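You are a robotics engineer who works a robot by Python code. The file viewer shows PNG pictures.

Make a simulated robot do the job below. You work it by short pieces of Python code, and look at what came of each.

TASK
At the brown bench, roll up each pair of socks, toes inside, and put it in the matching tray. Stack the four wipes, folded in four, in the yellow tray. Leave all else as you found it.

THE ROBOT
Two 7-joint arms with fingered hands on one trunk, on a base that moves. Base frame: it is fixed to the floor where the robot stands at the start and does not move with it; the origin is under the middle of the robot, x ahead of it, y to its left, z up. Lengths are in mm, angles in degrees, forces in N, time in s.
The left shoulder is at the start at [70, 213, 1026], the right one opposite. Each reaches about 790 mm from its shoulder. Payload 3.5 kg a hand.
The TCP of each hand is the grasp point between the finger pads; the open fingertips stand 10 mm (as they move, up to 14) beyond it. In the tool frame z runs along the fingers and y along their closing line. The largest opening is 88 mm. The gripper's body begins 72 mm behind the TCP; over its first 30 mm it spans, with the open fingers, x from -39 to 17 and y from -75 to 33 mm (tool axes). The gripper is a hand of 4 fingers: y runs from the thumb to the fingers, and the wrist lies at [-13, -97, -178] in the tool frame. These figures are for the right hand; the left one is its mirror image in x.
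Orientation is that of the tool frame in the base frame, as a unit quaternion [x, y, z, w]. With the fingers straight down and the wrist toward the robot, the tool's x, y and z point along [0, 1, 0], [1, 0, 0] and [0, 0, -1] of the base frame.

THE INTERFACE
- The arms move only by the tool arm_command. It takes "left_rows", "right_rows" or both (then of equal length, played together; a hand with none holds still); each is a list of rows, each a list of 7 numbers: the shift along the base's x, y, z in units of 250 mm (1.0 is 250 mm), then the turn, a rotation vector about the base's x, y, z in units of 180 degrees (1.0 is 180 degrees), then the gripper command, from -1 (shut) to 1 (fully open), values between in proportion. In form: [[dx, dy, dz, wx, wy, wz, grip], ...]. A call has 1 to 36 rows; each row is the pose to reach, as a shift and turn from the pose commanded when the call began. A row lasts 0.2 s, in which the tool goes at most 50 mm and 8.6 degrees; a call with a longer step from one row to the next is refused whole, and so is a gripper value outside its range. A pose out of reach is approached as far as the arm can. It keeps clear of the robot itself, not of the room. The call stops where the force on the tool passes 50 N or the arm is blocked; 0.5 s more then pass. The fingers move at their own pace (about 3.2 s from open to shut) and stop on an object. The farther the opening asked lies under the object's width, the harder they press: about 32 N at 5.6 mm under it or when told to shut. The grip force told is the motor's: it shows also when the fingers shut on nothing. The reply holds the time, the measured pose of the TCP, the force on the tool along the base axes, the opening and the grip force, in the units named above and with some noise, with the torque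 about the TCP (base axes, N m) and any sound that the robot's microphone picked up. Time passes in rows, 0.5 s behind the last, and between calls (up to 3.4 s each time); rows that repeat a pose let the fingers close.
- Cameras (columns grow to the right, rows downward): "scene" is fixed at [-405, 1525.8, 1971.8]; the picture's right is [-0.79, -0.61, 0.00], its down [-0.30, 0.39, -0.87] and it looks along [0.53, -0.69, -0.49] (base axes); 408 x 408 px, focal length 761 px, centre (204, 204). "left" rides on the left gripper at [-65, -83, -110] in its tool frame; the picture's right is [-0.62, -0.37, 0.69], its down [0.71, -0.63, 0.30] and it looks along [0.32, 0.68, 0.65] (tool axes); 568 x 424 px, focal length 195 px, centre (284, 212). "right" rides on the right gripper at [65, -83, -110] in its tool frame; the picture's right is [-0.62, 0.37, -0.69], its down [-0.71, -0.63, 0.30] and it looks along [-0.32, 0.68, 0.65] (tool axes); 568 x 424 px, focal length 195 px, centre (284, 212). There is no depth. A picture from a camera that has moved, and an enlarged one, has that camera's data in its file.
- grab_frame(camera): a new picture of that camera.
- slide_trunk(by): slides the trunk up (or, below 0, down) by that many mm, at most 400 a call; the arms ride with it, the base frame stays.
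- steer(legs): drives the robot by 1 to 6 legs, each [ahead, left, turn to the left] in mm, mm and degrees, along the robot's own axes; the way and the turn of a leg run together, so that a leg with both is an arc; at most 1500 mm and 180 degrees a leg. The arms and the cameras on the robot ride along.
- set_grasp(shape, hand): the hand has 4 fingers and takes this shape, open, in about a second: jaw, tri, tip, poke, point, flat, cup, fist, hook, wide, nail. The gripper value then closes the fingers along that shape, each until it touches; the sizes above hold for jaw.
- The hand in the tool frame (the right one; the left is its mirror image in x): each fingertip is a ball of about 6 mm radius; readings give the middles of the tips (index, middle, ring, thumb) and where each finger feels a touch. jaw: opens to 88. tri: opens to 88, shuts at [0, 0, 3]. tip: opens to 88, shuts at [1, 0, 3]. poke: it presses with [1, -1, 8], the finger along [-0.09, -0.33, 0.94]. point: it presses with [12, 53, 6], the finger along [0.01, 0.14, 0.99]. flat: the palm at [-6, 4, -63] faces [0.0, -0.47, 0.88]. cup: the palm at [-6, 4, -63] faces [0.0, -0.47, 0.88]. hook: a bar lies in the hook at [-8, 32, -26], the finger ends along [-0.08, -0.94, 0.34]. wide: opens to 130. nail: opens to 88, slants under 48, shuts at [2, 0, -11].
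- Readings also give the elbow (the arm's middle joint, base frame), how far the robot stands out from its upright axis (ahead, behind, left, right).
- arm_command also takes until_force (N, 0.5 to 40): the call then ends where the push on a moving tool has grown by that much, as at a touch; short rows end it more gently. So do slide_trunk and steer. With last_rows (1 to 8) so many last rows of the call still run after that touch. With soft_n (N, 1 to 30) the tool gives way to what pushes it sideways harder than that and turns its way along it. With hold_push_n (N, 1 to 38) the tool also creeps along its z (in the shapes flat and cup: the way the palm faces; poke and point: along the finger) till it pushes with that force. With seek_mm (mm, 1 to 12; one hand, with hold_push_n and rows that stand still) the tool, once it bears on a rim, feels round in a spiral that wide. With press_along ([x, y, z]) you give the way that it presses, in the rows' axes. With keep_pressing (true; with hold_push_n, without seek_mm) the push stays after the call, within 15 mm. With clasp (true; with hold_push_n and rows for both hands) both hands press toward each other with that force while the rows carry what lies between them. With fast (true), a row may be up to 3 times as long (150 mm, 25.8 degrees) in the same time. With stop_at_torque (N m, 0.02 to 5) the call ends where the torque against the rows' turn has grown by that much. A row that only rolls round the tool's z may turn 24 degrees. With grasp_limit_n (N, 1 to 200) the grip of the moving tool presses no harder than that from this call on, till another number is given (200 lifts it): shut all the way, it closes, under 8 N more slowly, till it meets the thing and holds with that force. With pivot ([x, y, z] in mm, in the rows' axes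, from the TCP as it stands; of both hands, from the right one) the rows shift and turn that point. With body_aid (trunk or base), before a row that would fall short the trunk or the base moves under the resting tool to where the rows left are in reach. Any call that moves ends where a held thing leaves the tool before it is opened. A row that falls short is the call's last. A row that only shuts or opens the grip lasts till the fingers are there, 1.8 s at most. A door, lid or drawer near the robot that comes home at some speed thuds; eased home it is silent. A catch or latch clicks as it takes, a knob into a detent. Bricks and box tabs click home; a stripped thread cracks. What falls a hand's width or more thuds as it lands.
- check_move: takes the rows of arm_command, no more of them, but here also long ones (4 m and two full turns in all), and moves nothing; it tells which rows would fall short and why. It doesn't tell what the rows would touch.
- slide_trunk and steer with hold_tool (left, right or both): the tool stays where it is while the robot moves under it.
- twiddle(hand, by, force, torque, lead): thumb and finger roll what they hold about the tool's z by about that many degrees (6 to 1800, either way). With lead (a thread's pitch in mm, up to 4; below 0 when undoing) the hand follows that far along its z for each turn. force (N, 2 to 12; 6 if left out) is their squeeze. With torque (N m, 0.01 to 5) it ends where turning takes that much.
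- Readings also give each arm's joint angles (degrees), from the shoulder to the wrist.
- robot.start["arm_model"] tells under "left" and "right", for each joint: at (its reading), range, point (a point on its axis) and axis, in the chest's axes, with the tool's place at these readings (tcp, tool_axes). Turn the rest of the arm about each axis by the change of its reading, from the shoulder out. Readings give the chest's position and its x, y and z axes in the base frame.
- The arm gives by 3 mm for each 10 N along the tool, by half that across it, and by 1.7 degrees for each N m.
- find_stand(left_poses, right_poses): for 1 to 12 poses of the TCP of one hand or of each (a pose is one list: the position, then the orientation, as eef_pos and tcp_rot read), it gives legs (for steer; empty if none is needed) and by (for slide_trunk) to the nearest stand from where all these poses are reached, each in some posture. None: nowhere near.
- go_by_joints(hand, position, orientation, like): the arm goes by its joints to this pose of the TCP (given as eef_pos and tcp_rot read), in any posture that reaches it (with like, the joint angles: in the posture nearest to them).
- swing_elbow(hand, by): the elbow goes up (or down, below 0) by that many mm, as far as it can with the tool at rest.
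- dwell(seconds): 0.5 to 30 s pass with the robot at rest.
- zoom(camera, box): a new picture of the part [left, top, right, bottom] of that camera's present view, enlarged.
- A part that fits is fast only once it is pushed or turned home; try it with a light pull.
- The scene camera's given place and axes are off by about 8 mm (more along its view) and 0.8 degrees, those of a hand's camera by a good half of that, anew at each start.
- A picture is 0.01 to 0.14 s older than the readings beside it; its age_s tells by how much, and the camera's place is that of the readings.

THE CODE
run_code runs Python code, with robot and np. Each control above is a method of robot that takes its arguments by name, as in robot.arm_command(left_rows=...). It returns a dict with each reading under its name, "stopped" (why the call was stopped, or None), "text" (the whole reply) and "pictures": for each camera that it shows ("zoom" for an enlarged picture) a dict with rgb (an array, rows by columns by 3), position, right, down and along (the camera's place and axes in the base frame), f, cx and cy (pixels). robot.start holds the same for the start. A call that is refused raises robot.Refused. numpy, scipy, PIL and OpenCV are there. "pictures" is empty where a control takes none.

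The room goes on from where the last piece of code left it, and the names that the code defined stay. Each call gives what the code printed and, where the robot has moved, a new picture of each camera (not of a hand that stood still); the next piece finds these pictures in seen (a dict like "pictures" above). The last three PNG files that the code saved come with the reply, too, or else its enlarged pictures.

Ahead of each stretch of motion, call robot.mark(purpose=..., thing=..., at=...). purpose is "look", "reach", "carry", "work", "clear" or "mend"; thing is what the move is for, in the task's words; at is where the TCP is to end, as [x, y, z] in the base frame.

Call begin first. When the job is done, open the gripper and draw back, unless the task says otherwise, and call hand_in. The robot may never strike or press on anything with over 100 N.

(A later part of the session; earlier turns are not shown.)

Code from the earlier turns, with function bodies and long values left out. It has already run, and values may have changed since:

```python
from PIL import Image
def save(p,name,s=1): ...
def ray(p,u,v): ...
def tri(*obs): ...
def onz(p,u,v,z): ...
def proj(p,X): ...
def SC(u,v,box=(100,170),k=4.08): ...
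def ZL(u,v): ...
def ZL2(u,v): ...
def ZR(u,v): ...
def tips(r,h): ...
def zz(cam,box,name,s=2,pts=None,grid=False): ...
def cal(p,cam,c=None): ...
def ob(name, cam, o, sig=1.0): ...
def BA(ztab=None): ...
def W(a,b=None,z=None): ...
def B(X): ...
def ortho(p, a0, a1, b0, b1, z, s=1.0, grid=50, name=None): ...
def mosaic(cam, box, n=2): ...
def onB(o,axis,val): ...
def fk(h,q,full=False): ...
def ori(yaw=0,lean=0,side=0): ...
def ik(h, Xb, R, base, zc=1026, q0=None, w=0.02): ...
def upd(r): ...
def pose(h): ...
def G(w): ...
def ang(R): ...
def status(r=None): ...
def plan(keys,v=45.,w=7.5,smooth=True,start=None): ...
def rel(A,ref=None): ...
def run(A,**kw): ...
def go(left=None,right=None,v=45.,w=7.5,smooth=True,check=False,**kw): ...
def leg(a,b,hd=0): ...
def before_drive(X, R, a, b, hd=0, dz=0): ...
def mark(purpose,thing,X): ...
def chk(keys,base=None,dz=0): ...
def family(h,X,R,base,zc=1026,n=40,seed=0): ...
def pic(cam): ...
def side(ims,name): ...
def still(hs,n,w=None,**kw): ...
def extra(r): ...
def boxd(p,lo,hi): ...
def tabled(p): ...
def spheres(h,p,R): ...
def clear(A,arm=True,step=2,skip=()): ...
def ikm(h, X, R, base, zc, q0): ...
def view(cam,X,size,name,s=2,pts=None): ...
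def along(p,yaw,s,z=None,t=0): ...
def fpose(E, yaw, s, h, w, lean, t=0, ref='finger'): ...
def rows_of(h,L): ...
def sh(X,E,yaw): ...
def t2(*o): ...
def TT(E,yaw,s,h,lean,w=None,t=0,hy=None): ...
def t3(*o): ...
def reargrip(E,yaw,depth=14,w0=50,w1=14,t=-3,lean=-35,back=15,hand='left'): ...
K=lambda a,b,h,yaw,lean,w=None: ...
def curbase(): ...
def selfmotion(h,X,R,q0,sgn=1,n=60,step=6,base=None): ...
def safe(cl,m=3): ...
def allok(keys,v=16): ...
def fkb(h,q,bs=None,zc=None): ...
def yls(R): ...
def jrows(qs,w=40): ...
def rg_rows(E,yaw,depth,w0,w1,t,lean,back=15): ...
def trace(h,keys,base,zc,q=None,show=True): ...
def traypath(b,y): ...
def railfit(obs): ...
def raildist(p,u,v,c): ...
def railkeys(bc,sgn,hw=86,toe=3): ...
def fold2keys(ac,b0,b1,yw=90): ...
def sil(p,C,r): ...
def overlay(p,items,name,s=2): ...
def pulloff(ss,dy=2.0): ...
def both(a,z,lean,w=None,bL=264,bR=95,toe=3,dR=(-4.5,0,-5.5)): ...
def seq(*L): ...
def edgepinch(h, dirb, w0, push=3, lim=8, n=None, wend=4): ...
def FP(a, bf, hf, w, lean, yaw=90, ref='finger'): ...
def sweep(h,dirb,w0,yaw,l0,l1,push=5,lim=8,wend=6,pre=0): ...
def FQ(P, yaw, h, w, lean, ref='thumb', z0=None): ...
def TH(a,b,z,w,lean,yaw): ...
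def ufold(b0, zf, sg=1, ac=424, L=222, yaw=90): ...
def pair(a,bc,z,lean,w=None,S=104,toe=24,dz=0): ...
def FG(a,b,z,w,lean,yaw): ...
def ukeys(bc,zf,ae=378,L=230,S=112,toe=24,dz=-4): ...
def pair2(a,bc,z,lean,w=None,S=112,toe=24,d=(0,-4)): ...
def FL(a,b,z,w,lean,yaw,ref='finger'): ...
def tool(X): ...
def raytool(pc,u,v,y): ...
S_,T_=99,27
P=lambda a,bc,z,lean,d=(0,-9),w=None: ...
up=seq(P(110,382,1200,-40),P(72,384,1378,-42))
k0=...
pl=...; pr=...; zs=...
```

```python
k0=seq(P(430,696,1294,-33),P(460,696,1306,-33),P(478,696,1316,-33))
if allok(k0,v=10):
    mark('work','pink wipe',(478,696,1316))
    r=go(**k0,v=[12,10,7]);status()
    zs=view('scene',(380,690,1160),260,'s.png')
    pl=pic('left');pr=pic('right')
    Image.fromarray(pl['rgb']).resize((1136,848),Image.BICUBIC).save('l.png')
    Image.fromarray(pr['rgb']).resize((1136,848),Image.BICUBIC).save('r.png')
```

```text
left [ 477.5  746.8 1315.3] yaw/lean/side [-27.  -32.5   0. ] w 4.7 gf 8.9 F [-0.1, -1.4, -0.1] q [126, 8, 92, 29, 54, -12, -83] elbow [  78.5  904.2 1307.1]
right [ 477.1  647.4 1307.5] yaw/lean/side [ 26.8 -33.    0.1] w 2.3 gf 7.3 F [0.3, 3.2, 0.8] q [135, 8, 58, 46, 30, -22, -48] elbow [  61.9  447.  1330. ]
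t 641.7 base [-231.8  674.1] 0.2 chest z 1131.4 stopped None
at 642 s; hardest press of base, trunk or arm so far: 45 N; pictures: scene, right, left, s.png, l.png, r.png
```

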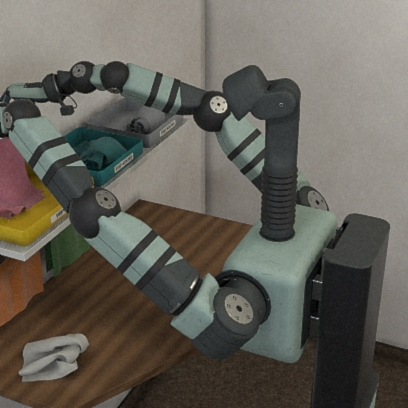

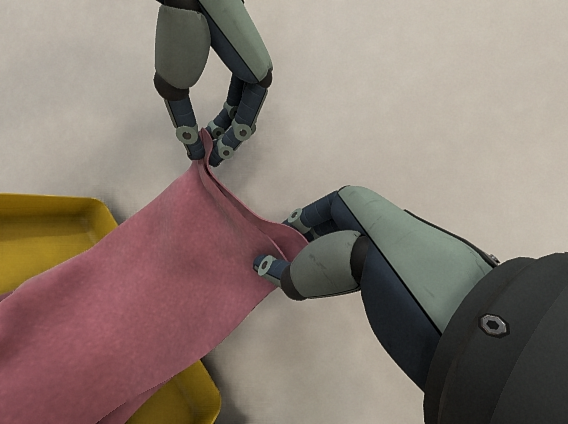

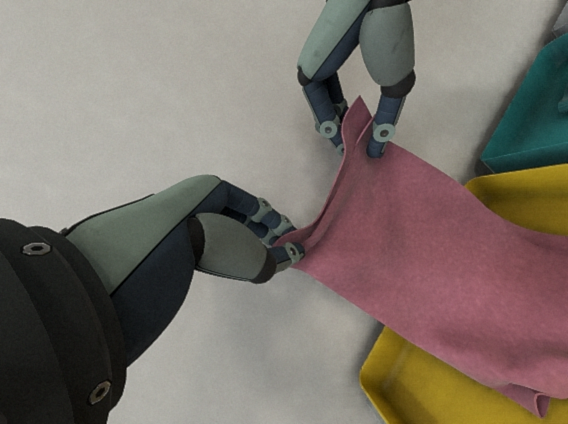

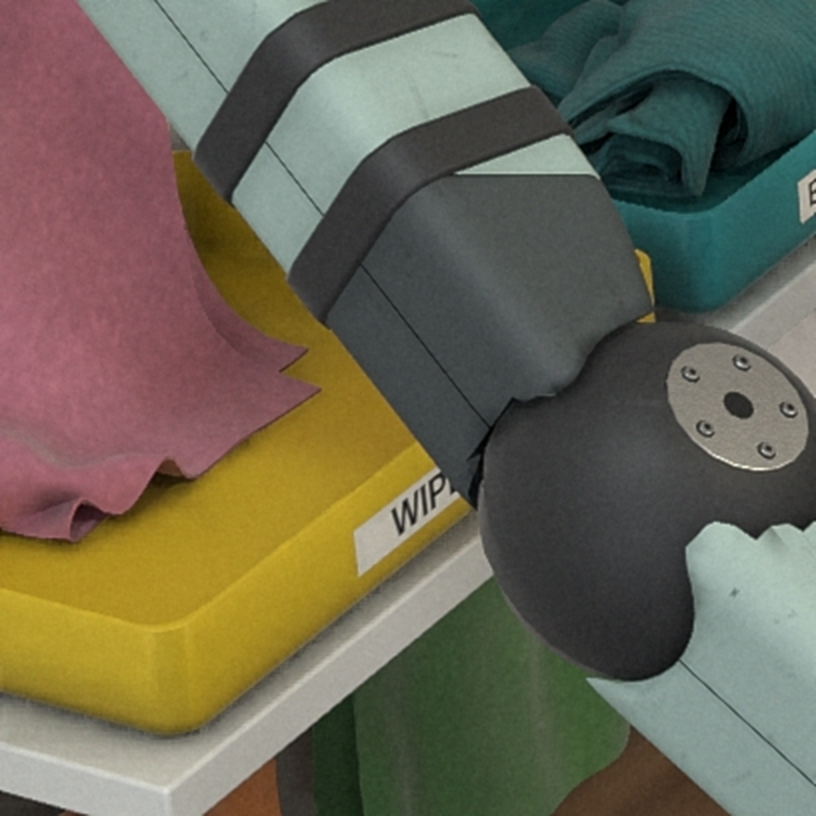

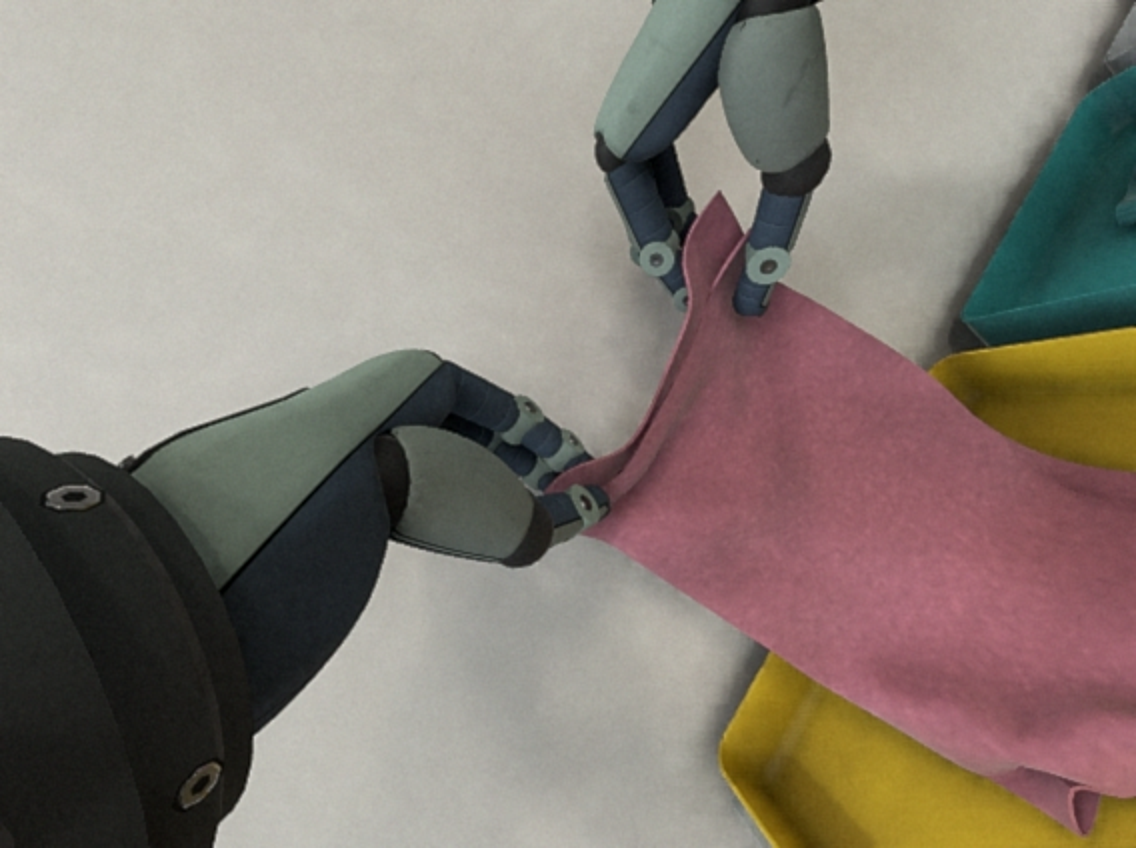

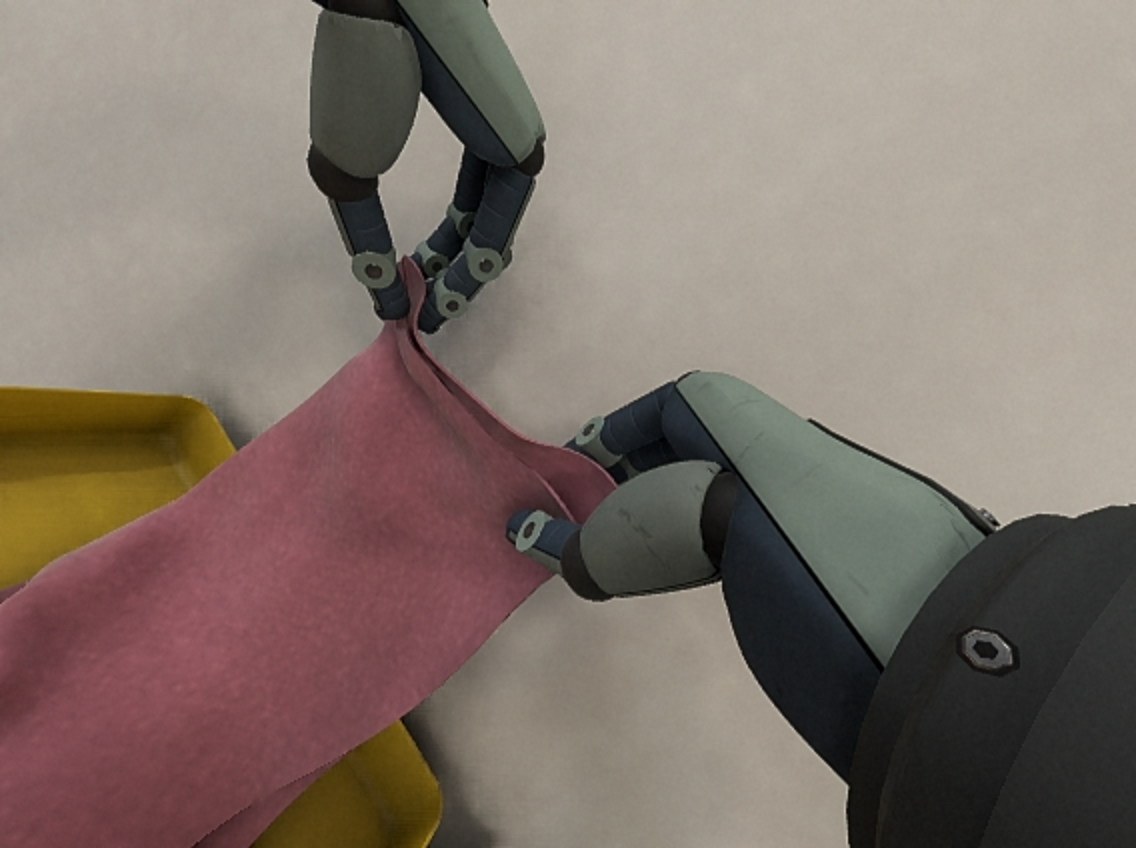

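```python
print([onB((zs,u/2,v/2),2,1125).tolist() for u,v in [(320,390),(307,350),(192,479),(75,540)]],t3((zs,75,540),(pl,1085,835)))
print('back rim',onB((pl,361,373),2,1160),onB((pr,96,198),2,1160),onB((pr,220,405),2,1160))
print('floor back',onB((pl,385,385),2,1122),onB((pr,90,232),2,1122))
```

```text
[[414.9, 622.1, 1125.0], [435.4, 600.7, 1125.0], [417.5, 688.9, 1125.0], [427.6, 736.4, 1125.0]] (array([ 418.7,  743.5, 1130.7]), [2.0, 2.0])
back rim [ 514.8  810.8 1160. ] [ 513.3  820.4 1160. ] [ 515.1  556.6 1160. ]
floor back [ 516.6  809.  1122. ] [ 517.9  798.1 1122. ]
at 642 s; hardest press of base, trunk or arm so far: 45 N; pictures: none, as the robot has not moved
```

```python
k0=seq(P(450,696,1318,-33),P(420,696,1320,-32),P(396,696,1320,-31))
if allok(k0,v=10):
    mark('work','pink wipe',(396,696,1320))
    r=go(**k0,v=[12,10,8]);status()
    zs=view('scene',(400,690,1160),260,'s.png')
    pl=pic('left');pr=pic('right')
    Image.fromarray(pl['rgb']).resize((1136,848),Image.BICUBIC).save('l.png')
    Image.fromarray(pr['rgb']).resize((1136,848),Image.BICUBIC).save('r.png')
```

```text
left [ 395.6  745.4 1321.1] yaw/lean/side [-26.9 -31.1  -0. ] w 4.7 gf 8.6 F [-0.1, -1.1, -0.4] q [126, 24, 106, 64, 66, 4, -71] elbow [  63.2  982.8 1303. ]
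right [ 395.   646.2 1310.5] yaw/lean/side [ 27.4 -30.6  -0.2] w 2.3 gf 7.0 F [0.7, 2.7, 0.9] q [146, 19, 62, 73, 37, -14, -42] elbow [  14.2  392.6 1363.1]
t 644.7 base [-231.8  674.1] 0.2 chest z 1131.5 stopped None
at 645 s; hardest press of base, trunk or arm so far: 45 N; pictures: scene, right, left, s.png, l.png, r.png
```

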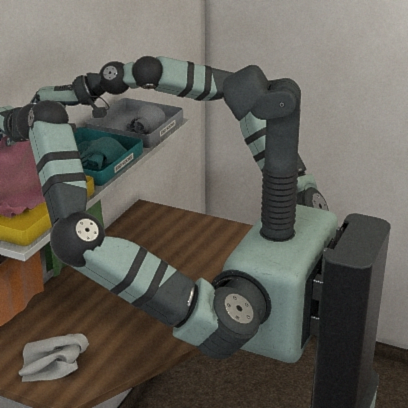

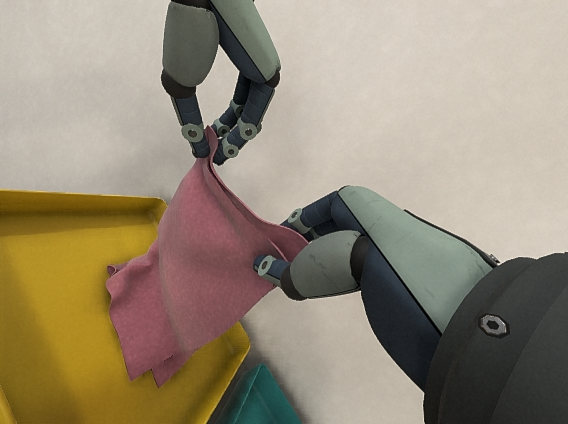

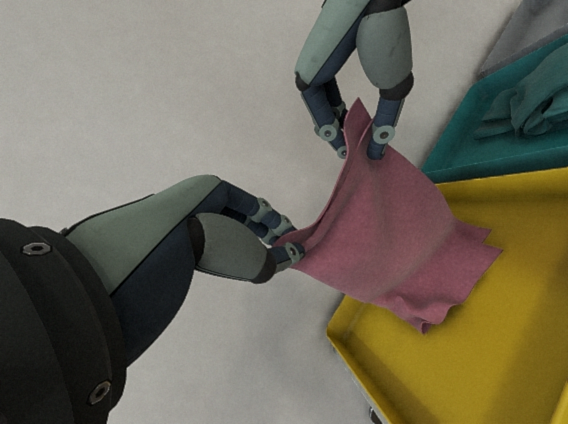

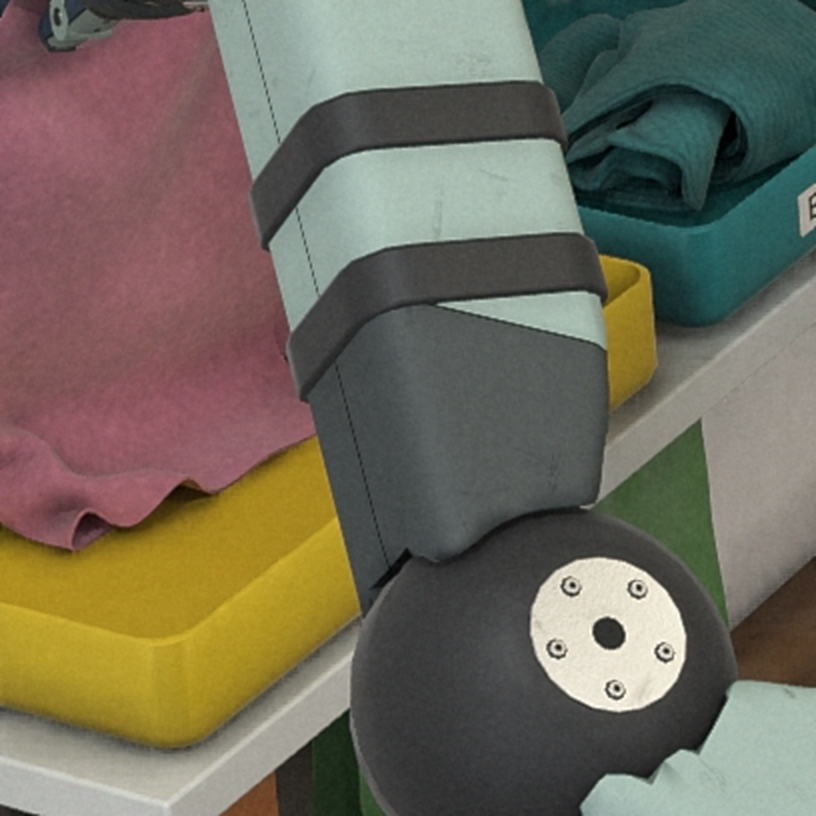

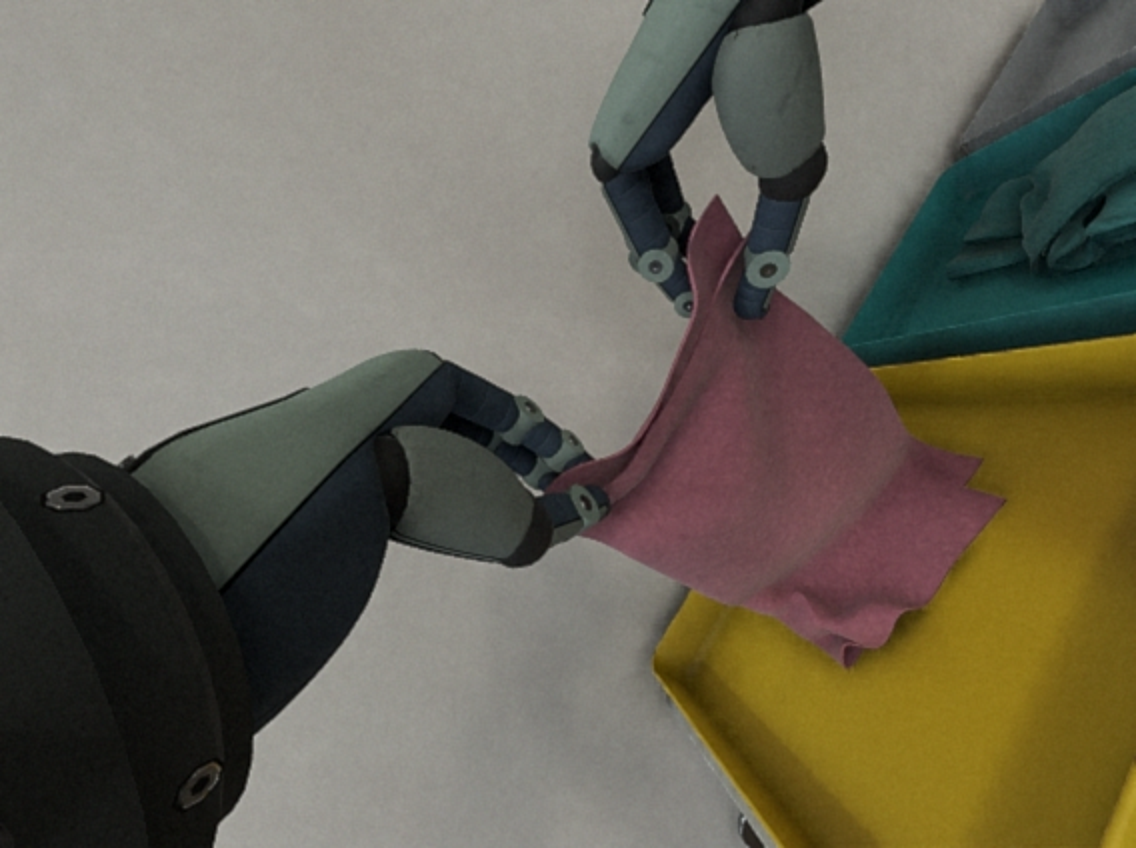

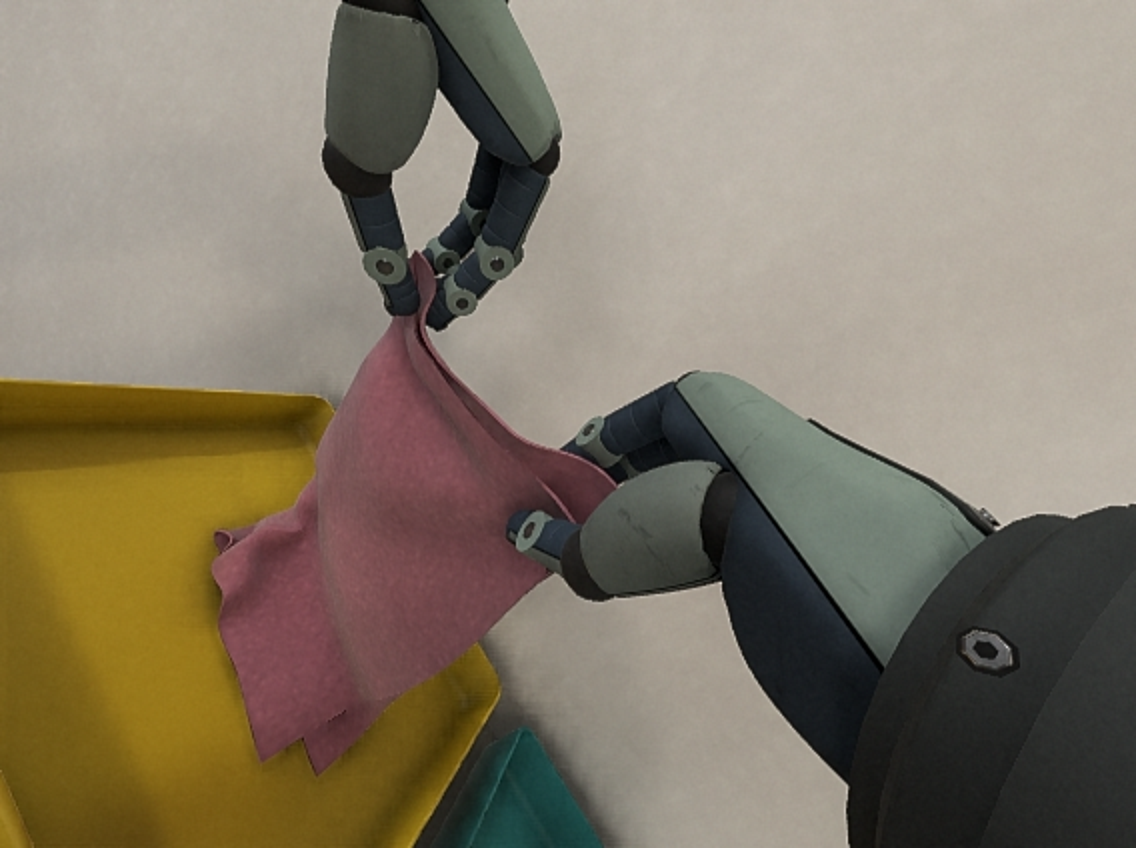

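```python
print(t3((pl,1003,499),(pr,263,762)))
k0=seq(P(392,696,1338,-31),P(388,696,1352,-31))
if allok(k0,v=10):
    mark('work','pink wipe',(388,696,1352))
    r=go(**k0,v=[8,6]);status()
    zs=view('scene',(400,690,1160),260,'s.png')
    pl=pic('left');pr=pic('right')
    Image.fromarray(pl['rgb']).resize((1136,848),Image.BICUBIC).save('l.png')
    Image.fromarray(pr['rgb']).resize((1136,848),Image.BICUBIC).save('r.png')
```

```text
(array([ 389.6,  625.8, 1136.7]), [1.2, 1.2])
left [ 388.7  745.1 1352. ] yaw/lean/side [-27.  -31.1   0. ] w 4.7 gf 9.4 F [-0.1, -1.0, -0.5] q [131, 20, 105, 56, 68, 0, -73] elbow [  53.   965.9 1324.1]
right [ 388.4  646.4 1343. ] yaw/lean/side [ 27.3 -31.1  -0.2] w 2.3 gf 6.9 F [0.4, 2.8, 0.6] q [149, 16, 62, 68, 38, -18, -42] elbow [   5.6  404.6 1372.1]
t 646.6 base [-231.8  674.1] 0.2 chest z 1131.5 stopped None
at 647 s; hardest press of base, trunk or arm so far: 45 N; pictures: scene, right, left, s.png, l.png, r.png
```

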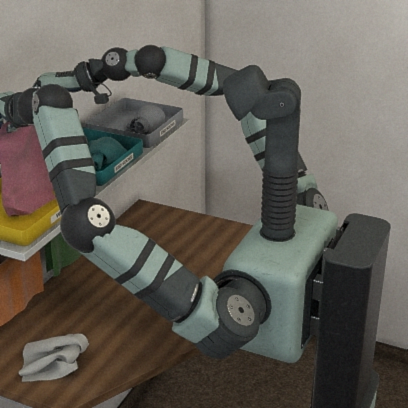

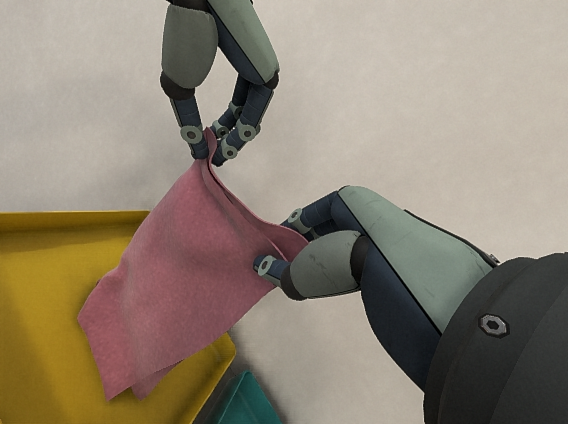

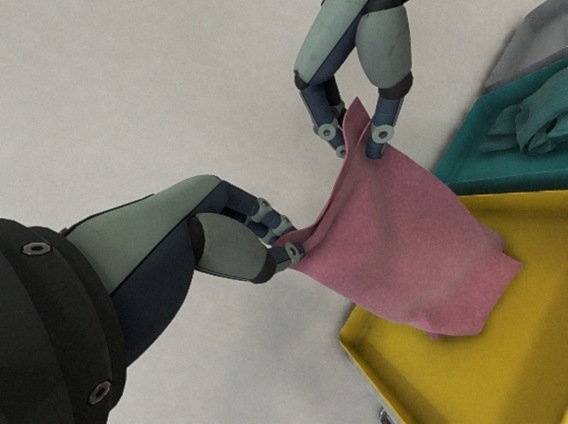

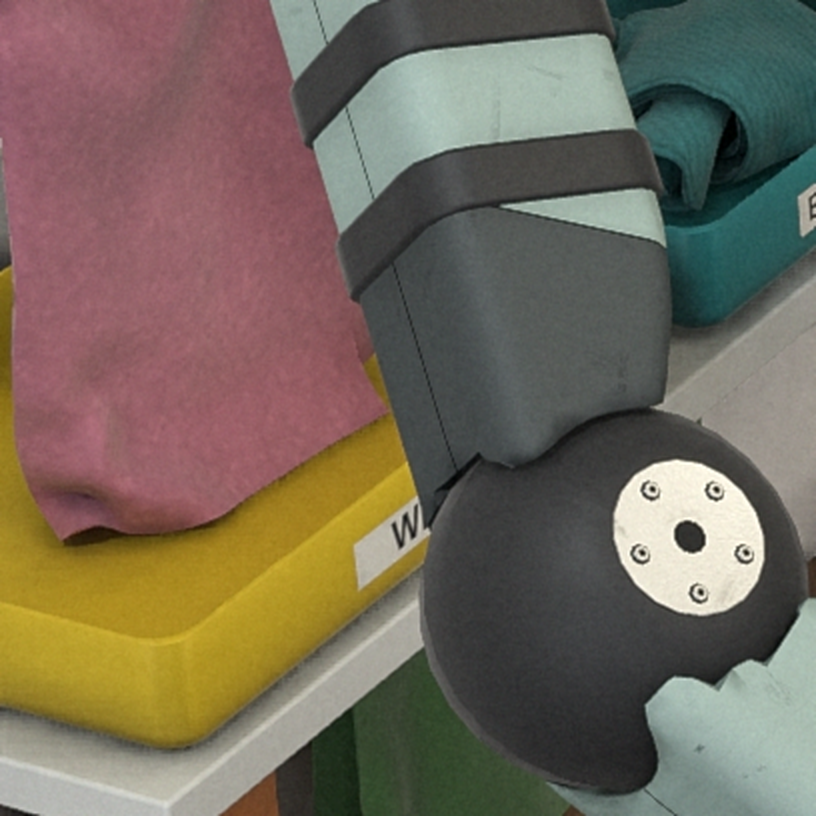

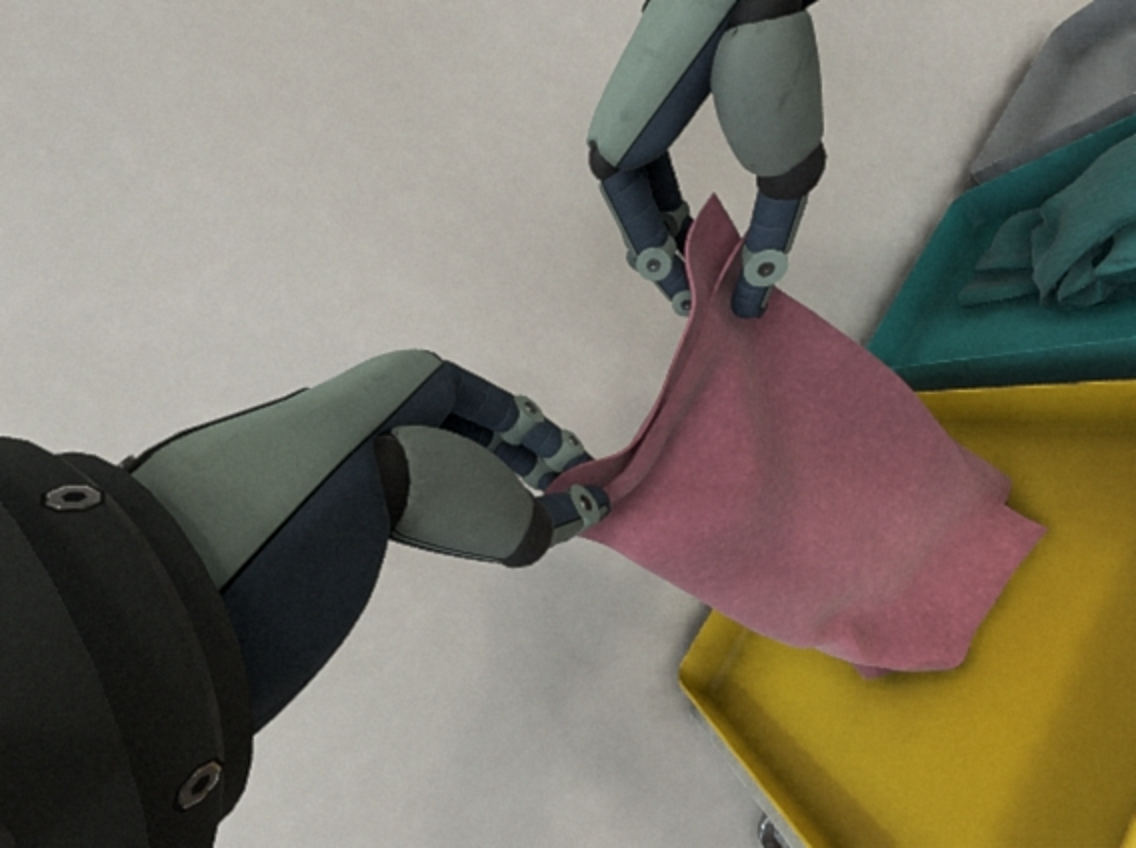

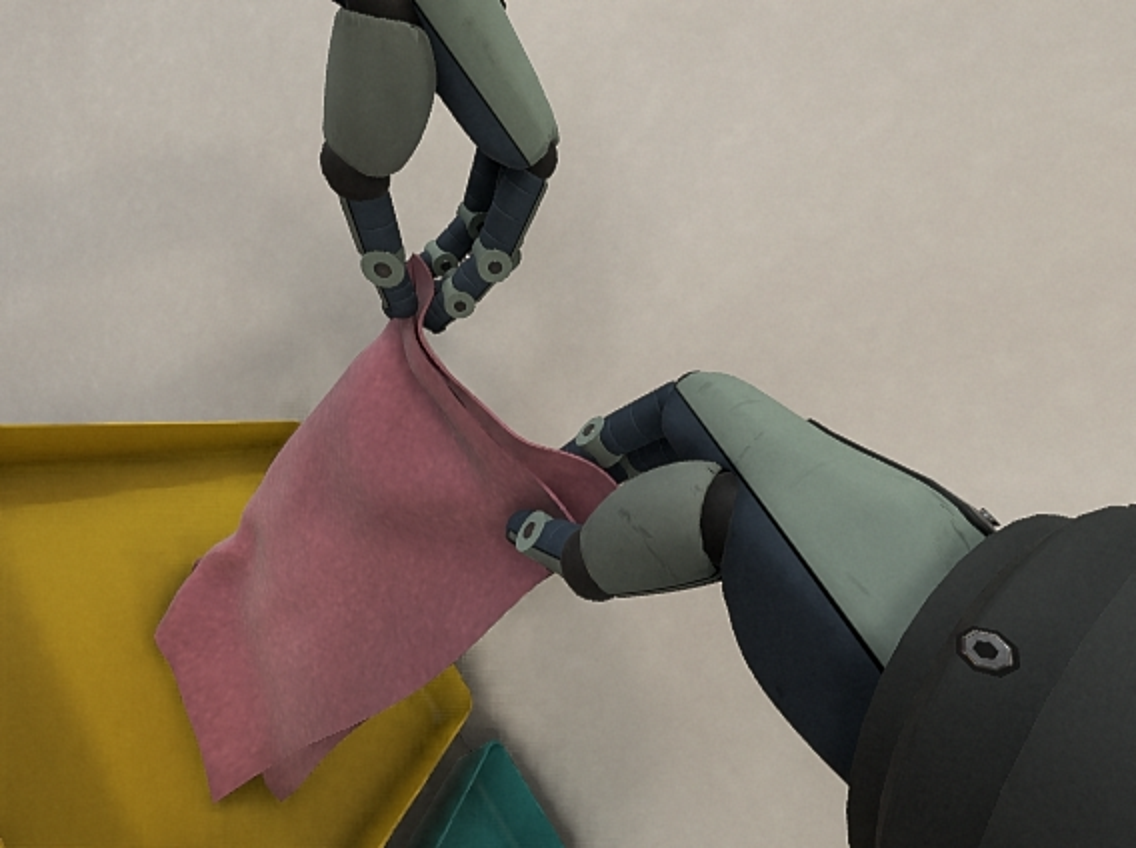

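```python
print(t3((pl,1047,529),(pr,215,800),(zs,388,411)),t3((zs,63,543),(pl,868,678)))
k0=seq(P(378,696,1360,-31,d=(3,-14)),P(364,696,1361,-31,d=(8,-16)))
if allok(k0,v=10):
    mark('work','pink wipe',(364,696,1361))
    r=go(**k0,v=[7,6]);status()
    zs=view('scene',(400,690,1160),260,'s.png')
    pl=pic('left');pr=pic('right')
    Image.fromarray(pl['rgb']).resize((1136,848),Image.BICUBIC).save('l.png')
    Image.fromarray(pr['rgb']).resize((1136,848),Image.BICUBIC).save('r.png')
```

```text
(array([ 383.7,  622.9, 1130.7]), [4.3, 2.2, 2.3]) (array([ 426.2,  737.9, 1128.3]), [3.9, 3.9])
left [ 363.7  745.1 1361.5] yaw/lean/side [-27.  -31.1   0. ] w 4.7 gf 8.5 F [0.0, -1.0, -0.5] q [132, 22, 108, 60, 72, 2, -70] elbow [  46.8  974.5 1326.2]
right [ 372.3  646.7 1344.8] yaw/lean/side [ 26.5 -31.1   0.4] w 2.3 gf 6.6 F [0.6, 2.6, 0.9] q [150, 18, 64, 71, 41, -16, -42] elbow [-8.000e-01  3.950e+02  1.374e+03]
t 648.2 base [-231.8  674.1] 0.2 chest z 1131.0 stopped None
at 650 s; hardest press of base, trunk or arm so far: 45 N; pictures: scene, right, left, s.png, l.png, r.png
```

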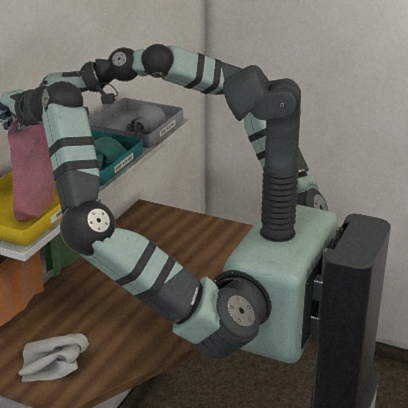

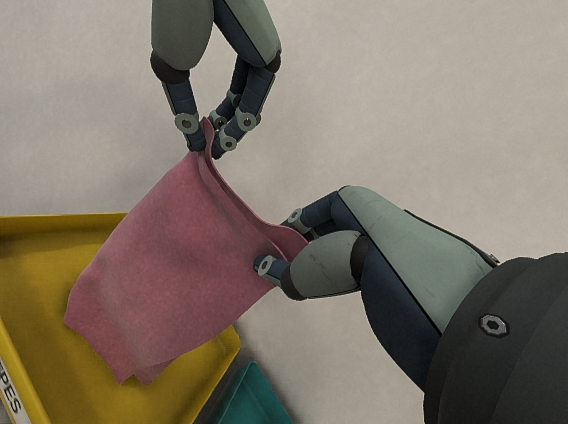

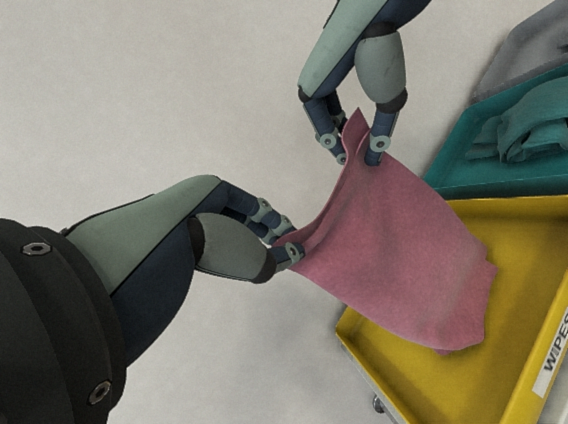

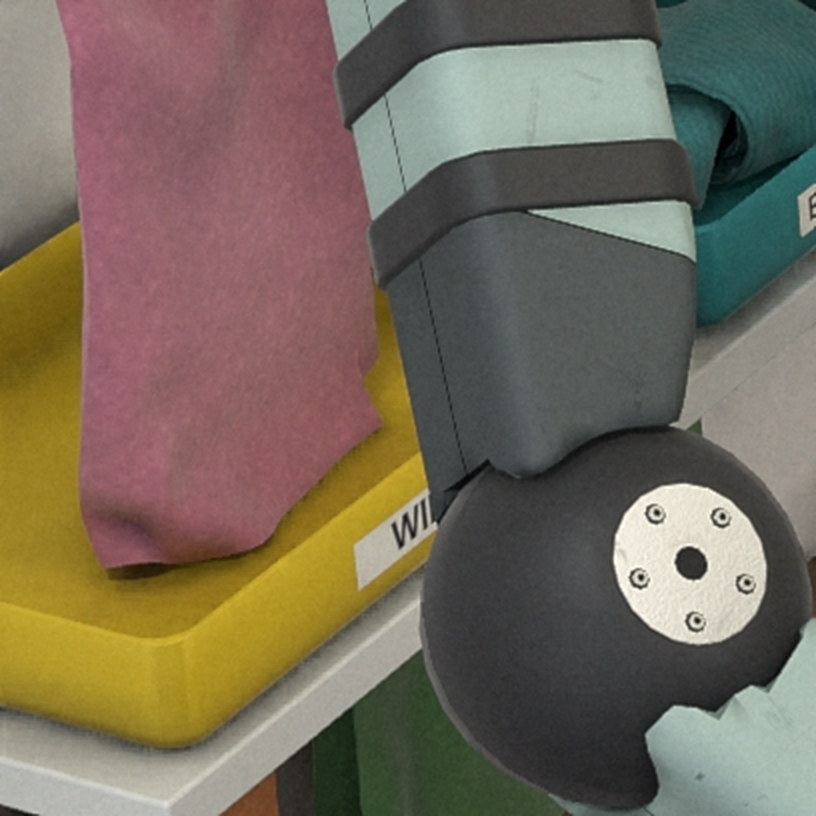

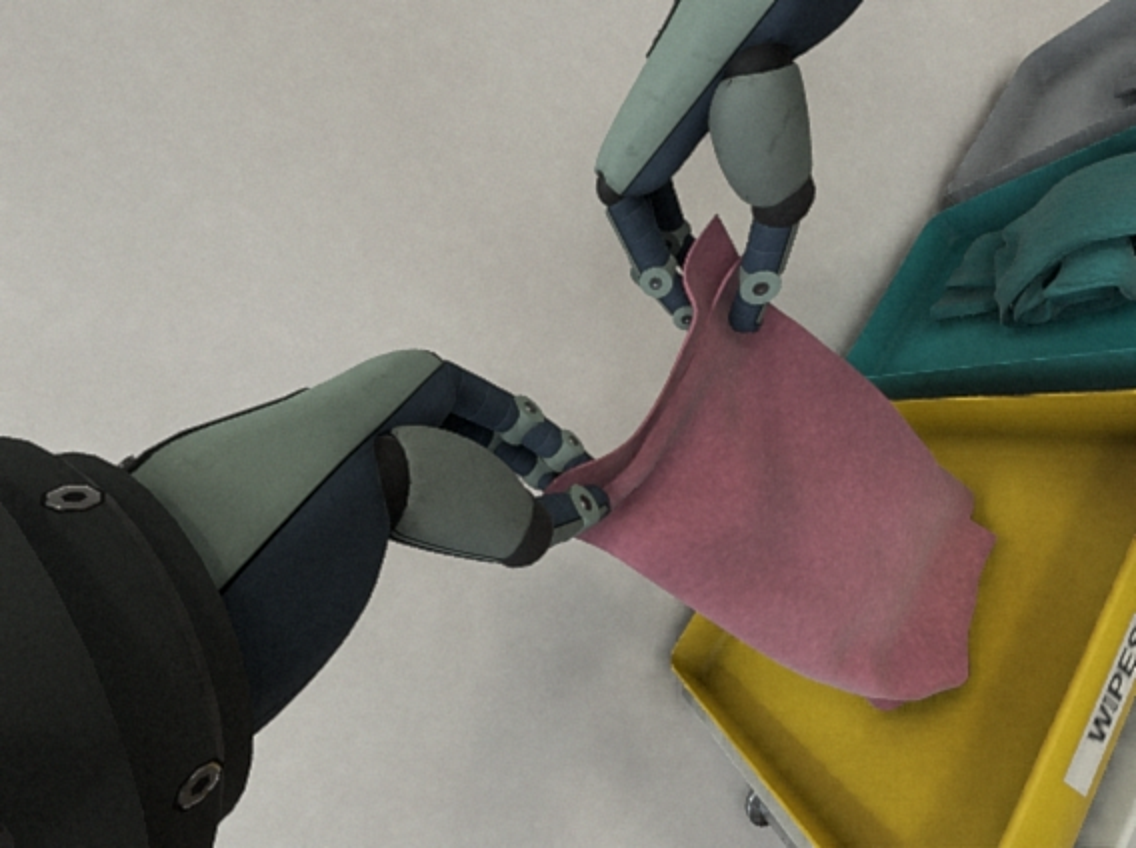

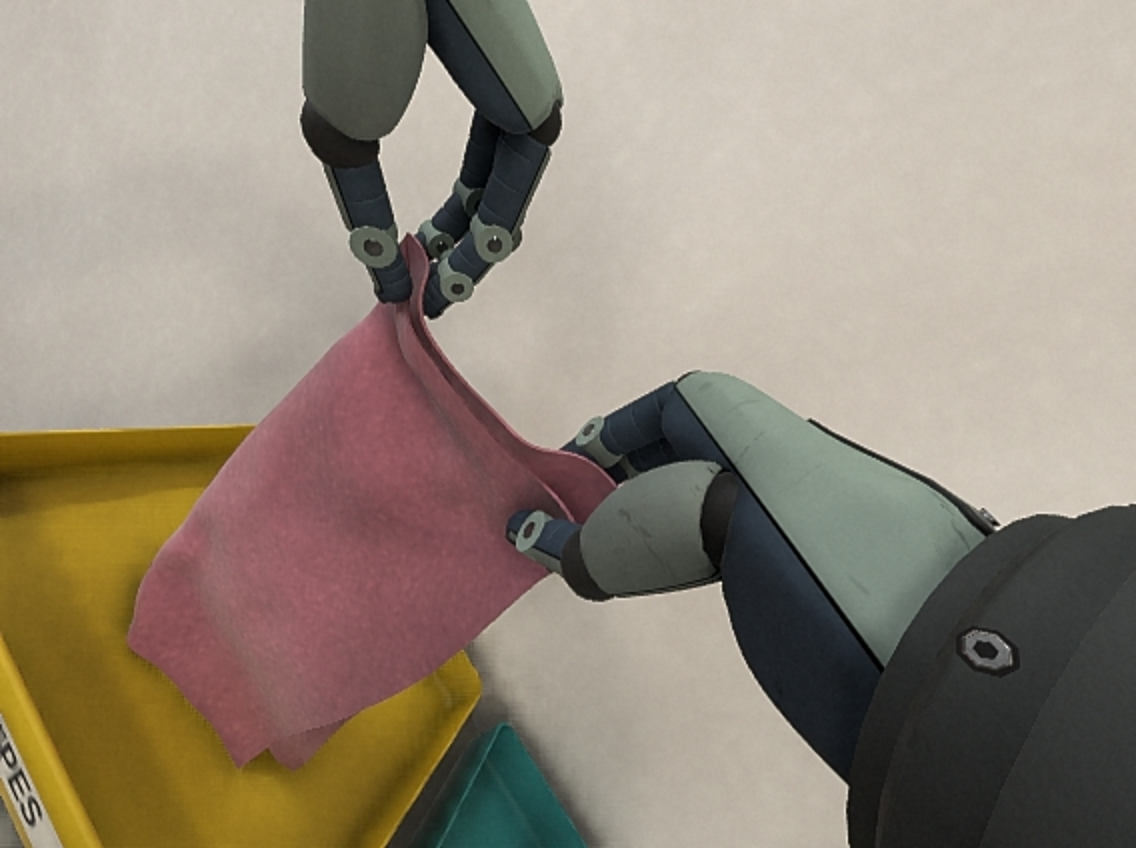

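```python
print(t3((pl,994,540),(pr,240,768),(zs,381,427)),t3((zs,105,569),(pl,885,710)))
k0=seq(P(398,696,1356,-32,d=(2,-14)),P(428,696,1350,-33,d=(-2,-13)),P(453,696,1337,-33,d=(-4,-12)),P(470,696,1316,-34,d=(-4,-11)),P(483,696,1280,-35,d=(-4,-10)),P(489,696,1244,-35,d=(-2,-9)))
if allok(k0,v=10):
    mark('work','pink wipe',(489,696,1244))
    r=go(**k0,v=11);status()
    zs=view('scene',(400,690,1160),260,'s.png')
    pl=pic('left');pr=pic('right')
    Image.fromarray(pl['rgb']).resize((1136,848),Image.BICUBIC).save('l.png')
    Image.fromarray(pr['rgb']).resize((1136,848),Image.BICUBIC).save('r.png')
```

```text
(array([ 382.5,  629.3, 1127. ]), [3.5, 1.3, 2.3]) (array([ 395.4,  749.5, 1130.6]), [8.4, 8.4])
left [ 488.3  745.9 1243.4] yaw/lean/side [-27.  -34.8  -0.4] w 4.7 gf 8.1 F [0.1, -1.2, -0.3] q [113, 21, 103, 55, 48, 5, -82] elbow [ 100.4  970.1 1248.9]
right [ 486.6  646.6 1235.4] yaw/lean/side [ 27.3 -35.1  -0.3] w 2.3 gf 6.2 F [0.3, 2.7, 1.1] q [131, 16, 58, 63, 23, -7, -48] elbow [  73.1  408.1 1311. ]
t 653.9 base [-231.8  674.1] 0.2 chest z 1131.9 stopped None
at 654 s; hardest press of base, trunk or arm so far: 45 N; pictures: scene, right, left, s.png, l.png, r.png
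```

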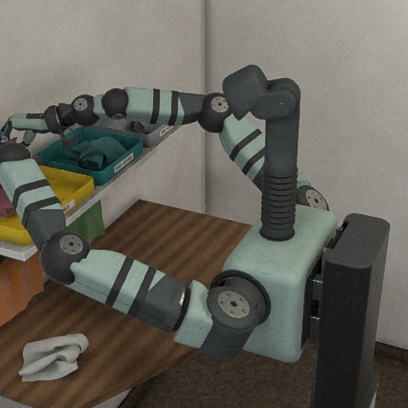

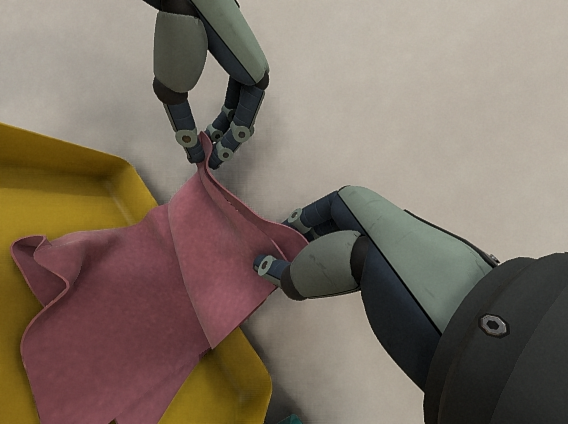

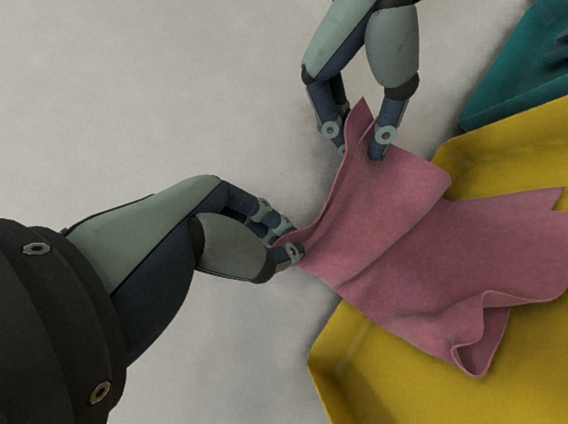

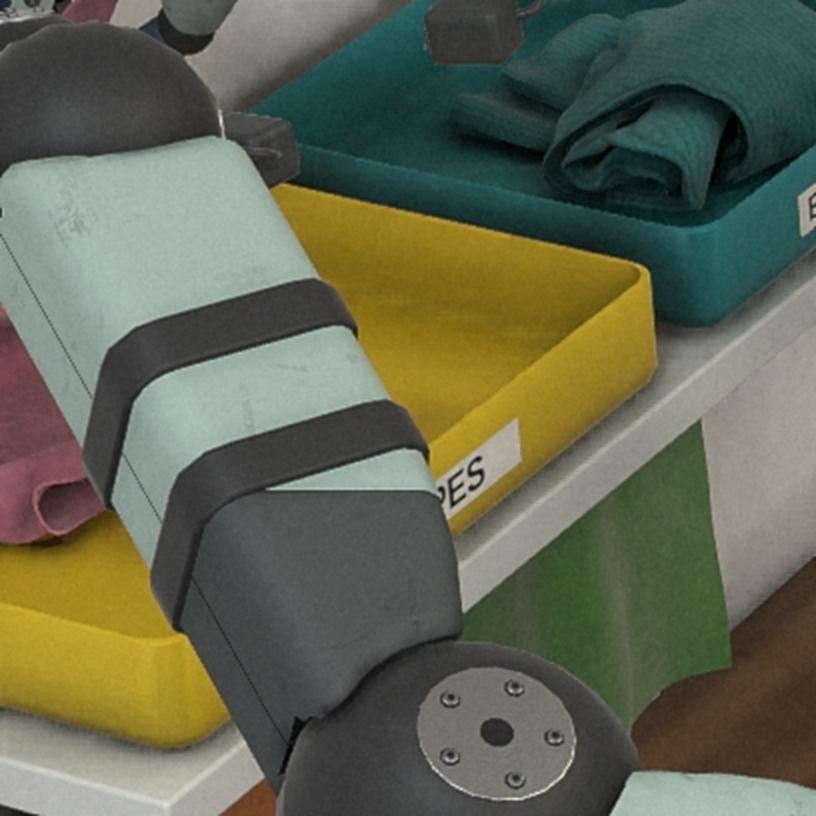

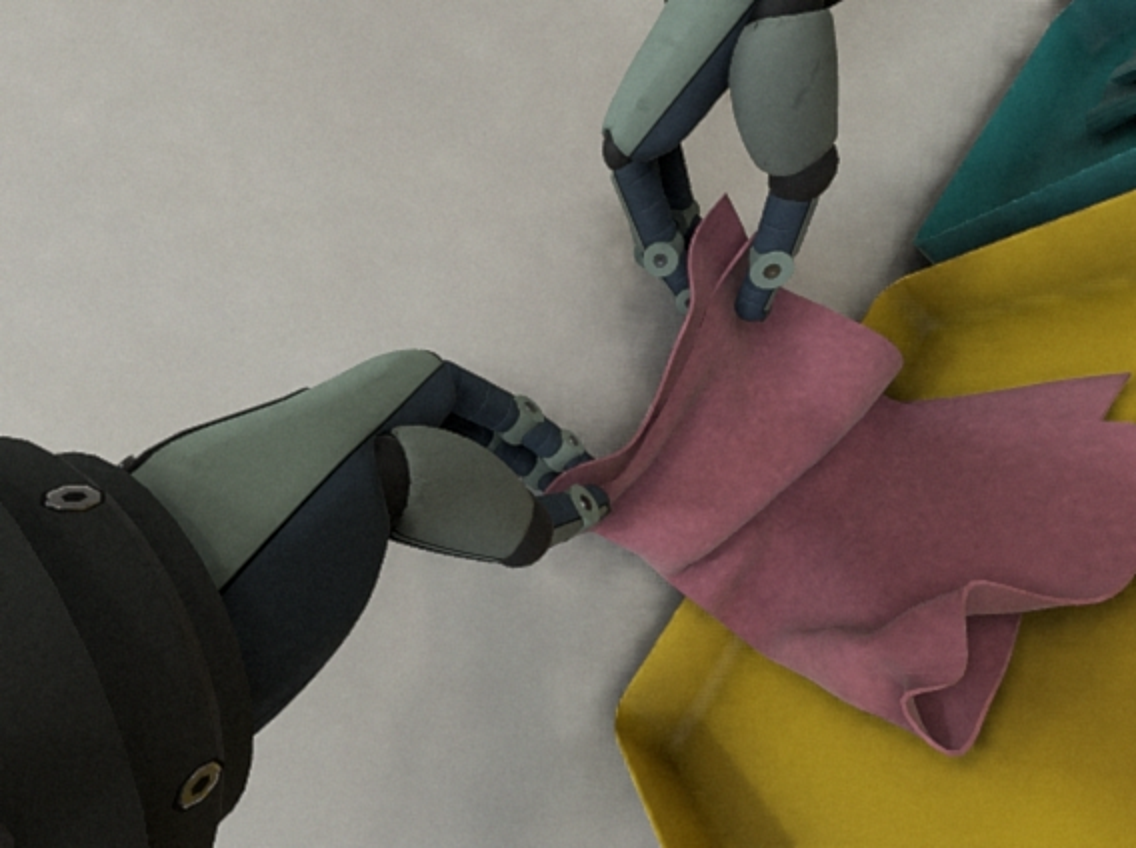

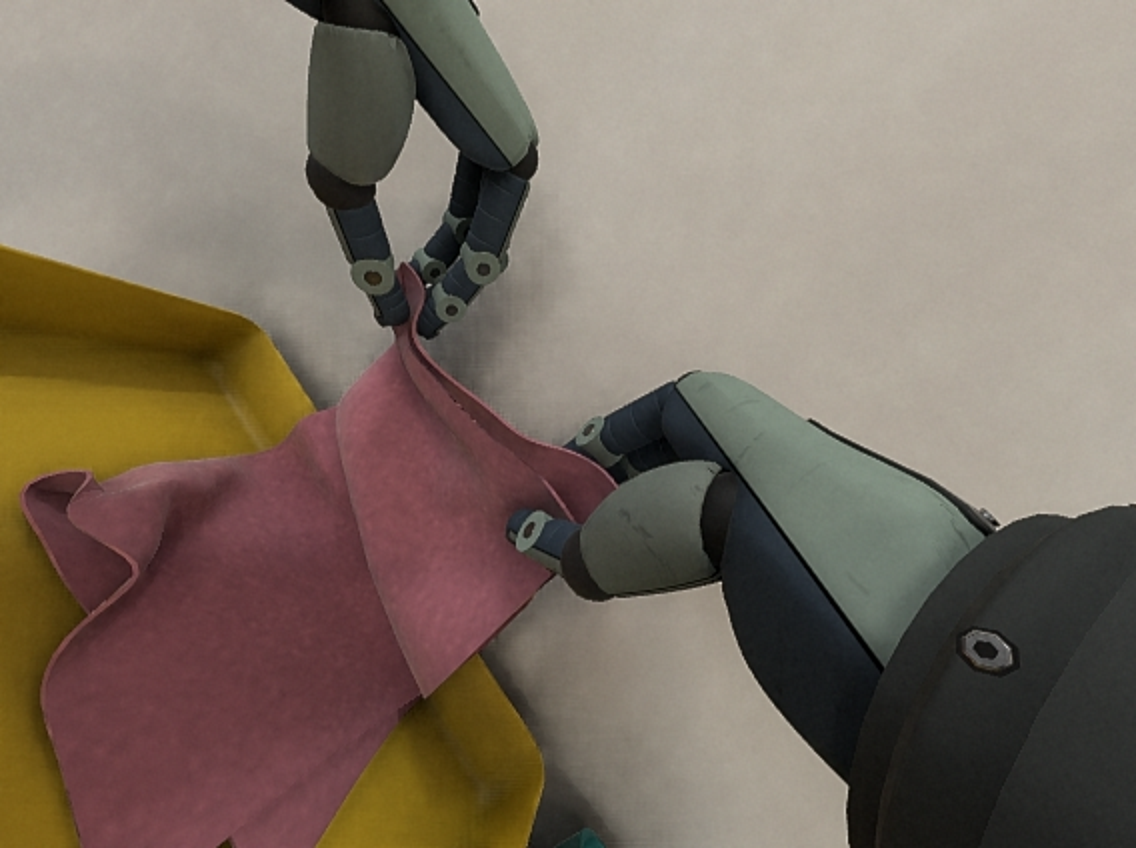

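```python
ks=seq(P(474,696,1232,-32),P(450,695,1215,-27),P(428,694,1192,-23,d=(2,-8)))
if allok(ks,v=10):
    mark('work','pink wipe',(428,694,1192))
    r=go(**ks,v=10);status()
    pl=pic('left');pr=pic('right')
    a=ortho(pl,310,540,530,830,1124,s=2);b=ortho(pr,310,540,530,830,1124,s=2)
    im=Image.new('RGB',(1200,460));im.paste(a,(0,0));im.paste(b,(600,0));im.save('o.png')
    Image.fromarray(pl['rgb']).resize((1136,848),Image.BICUBIC).save('l.png')
    Image.fromarray(pr['rgb']).resize((1136,848),Image.BICUBIC).save('r.png')
```

```text
left [ 428.9  743.5 1192.1] yaw/lean/side [-26.8 -23.1   0.2] w 4.7 gf 9.0 F [-0.2, -1.0, 0.0] q [114, 26, 102, 70, 61, 8, -71] elbow [  92.8  991.3 1249. ]
right [ 430.7  644.  1183.9] yaw/lean/side [ 26.6 -23.    0.2] w 2.5 gf 7.3 F [0.7, 2.6, 0.7] q [135, 19, 59, 76, 34, -8, -44] elbow [  58.4  393.2 1323. ]
t 656.0 base [-231.8  674.1] 0.2 chest z 1131.0 stopped None
at 656 s; hardest press of base, trunk or arm so far: 45 N; pictures: scene, right, left, o.png, l.png, r.png
```

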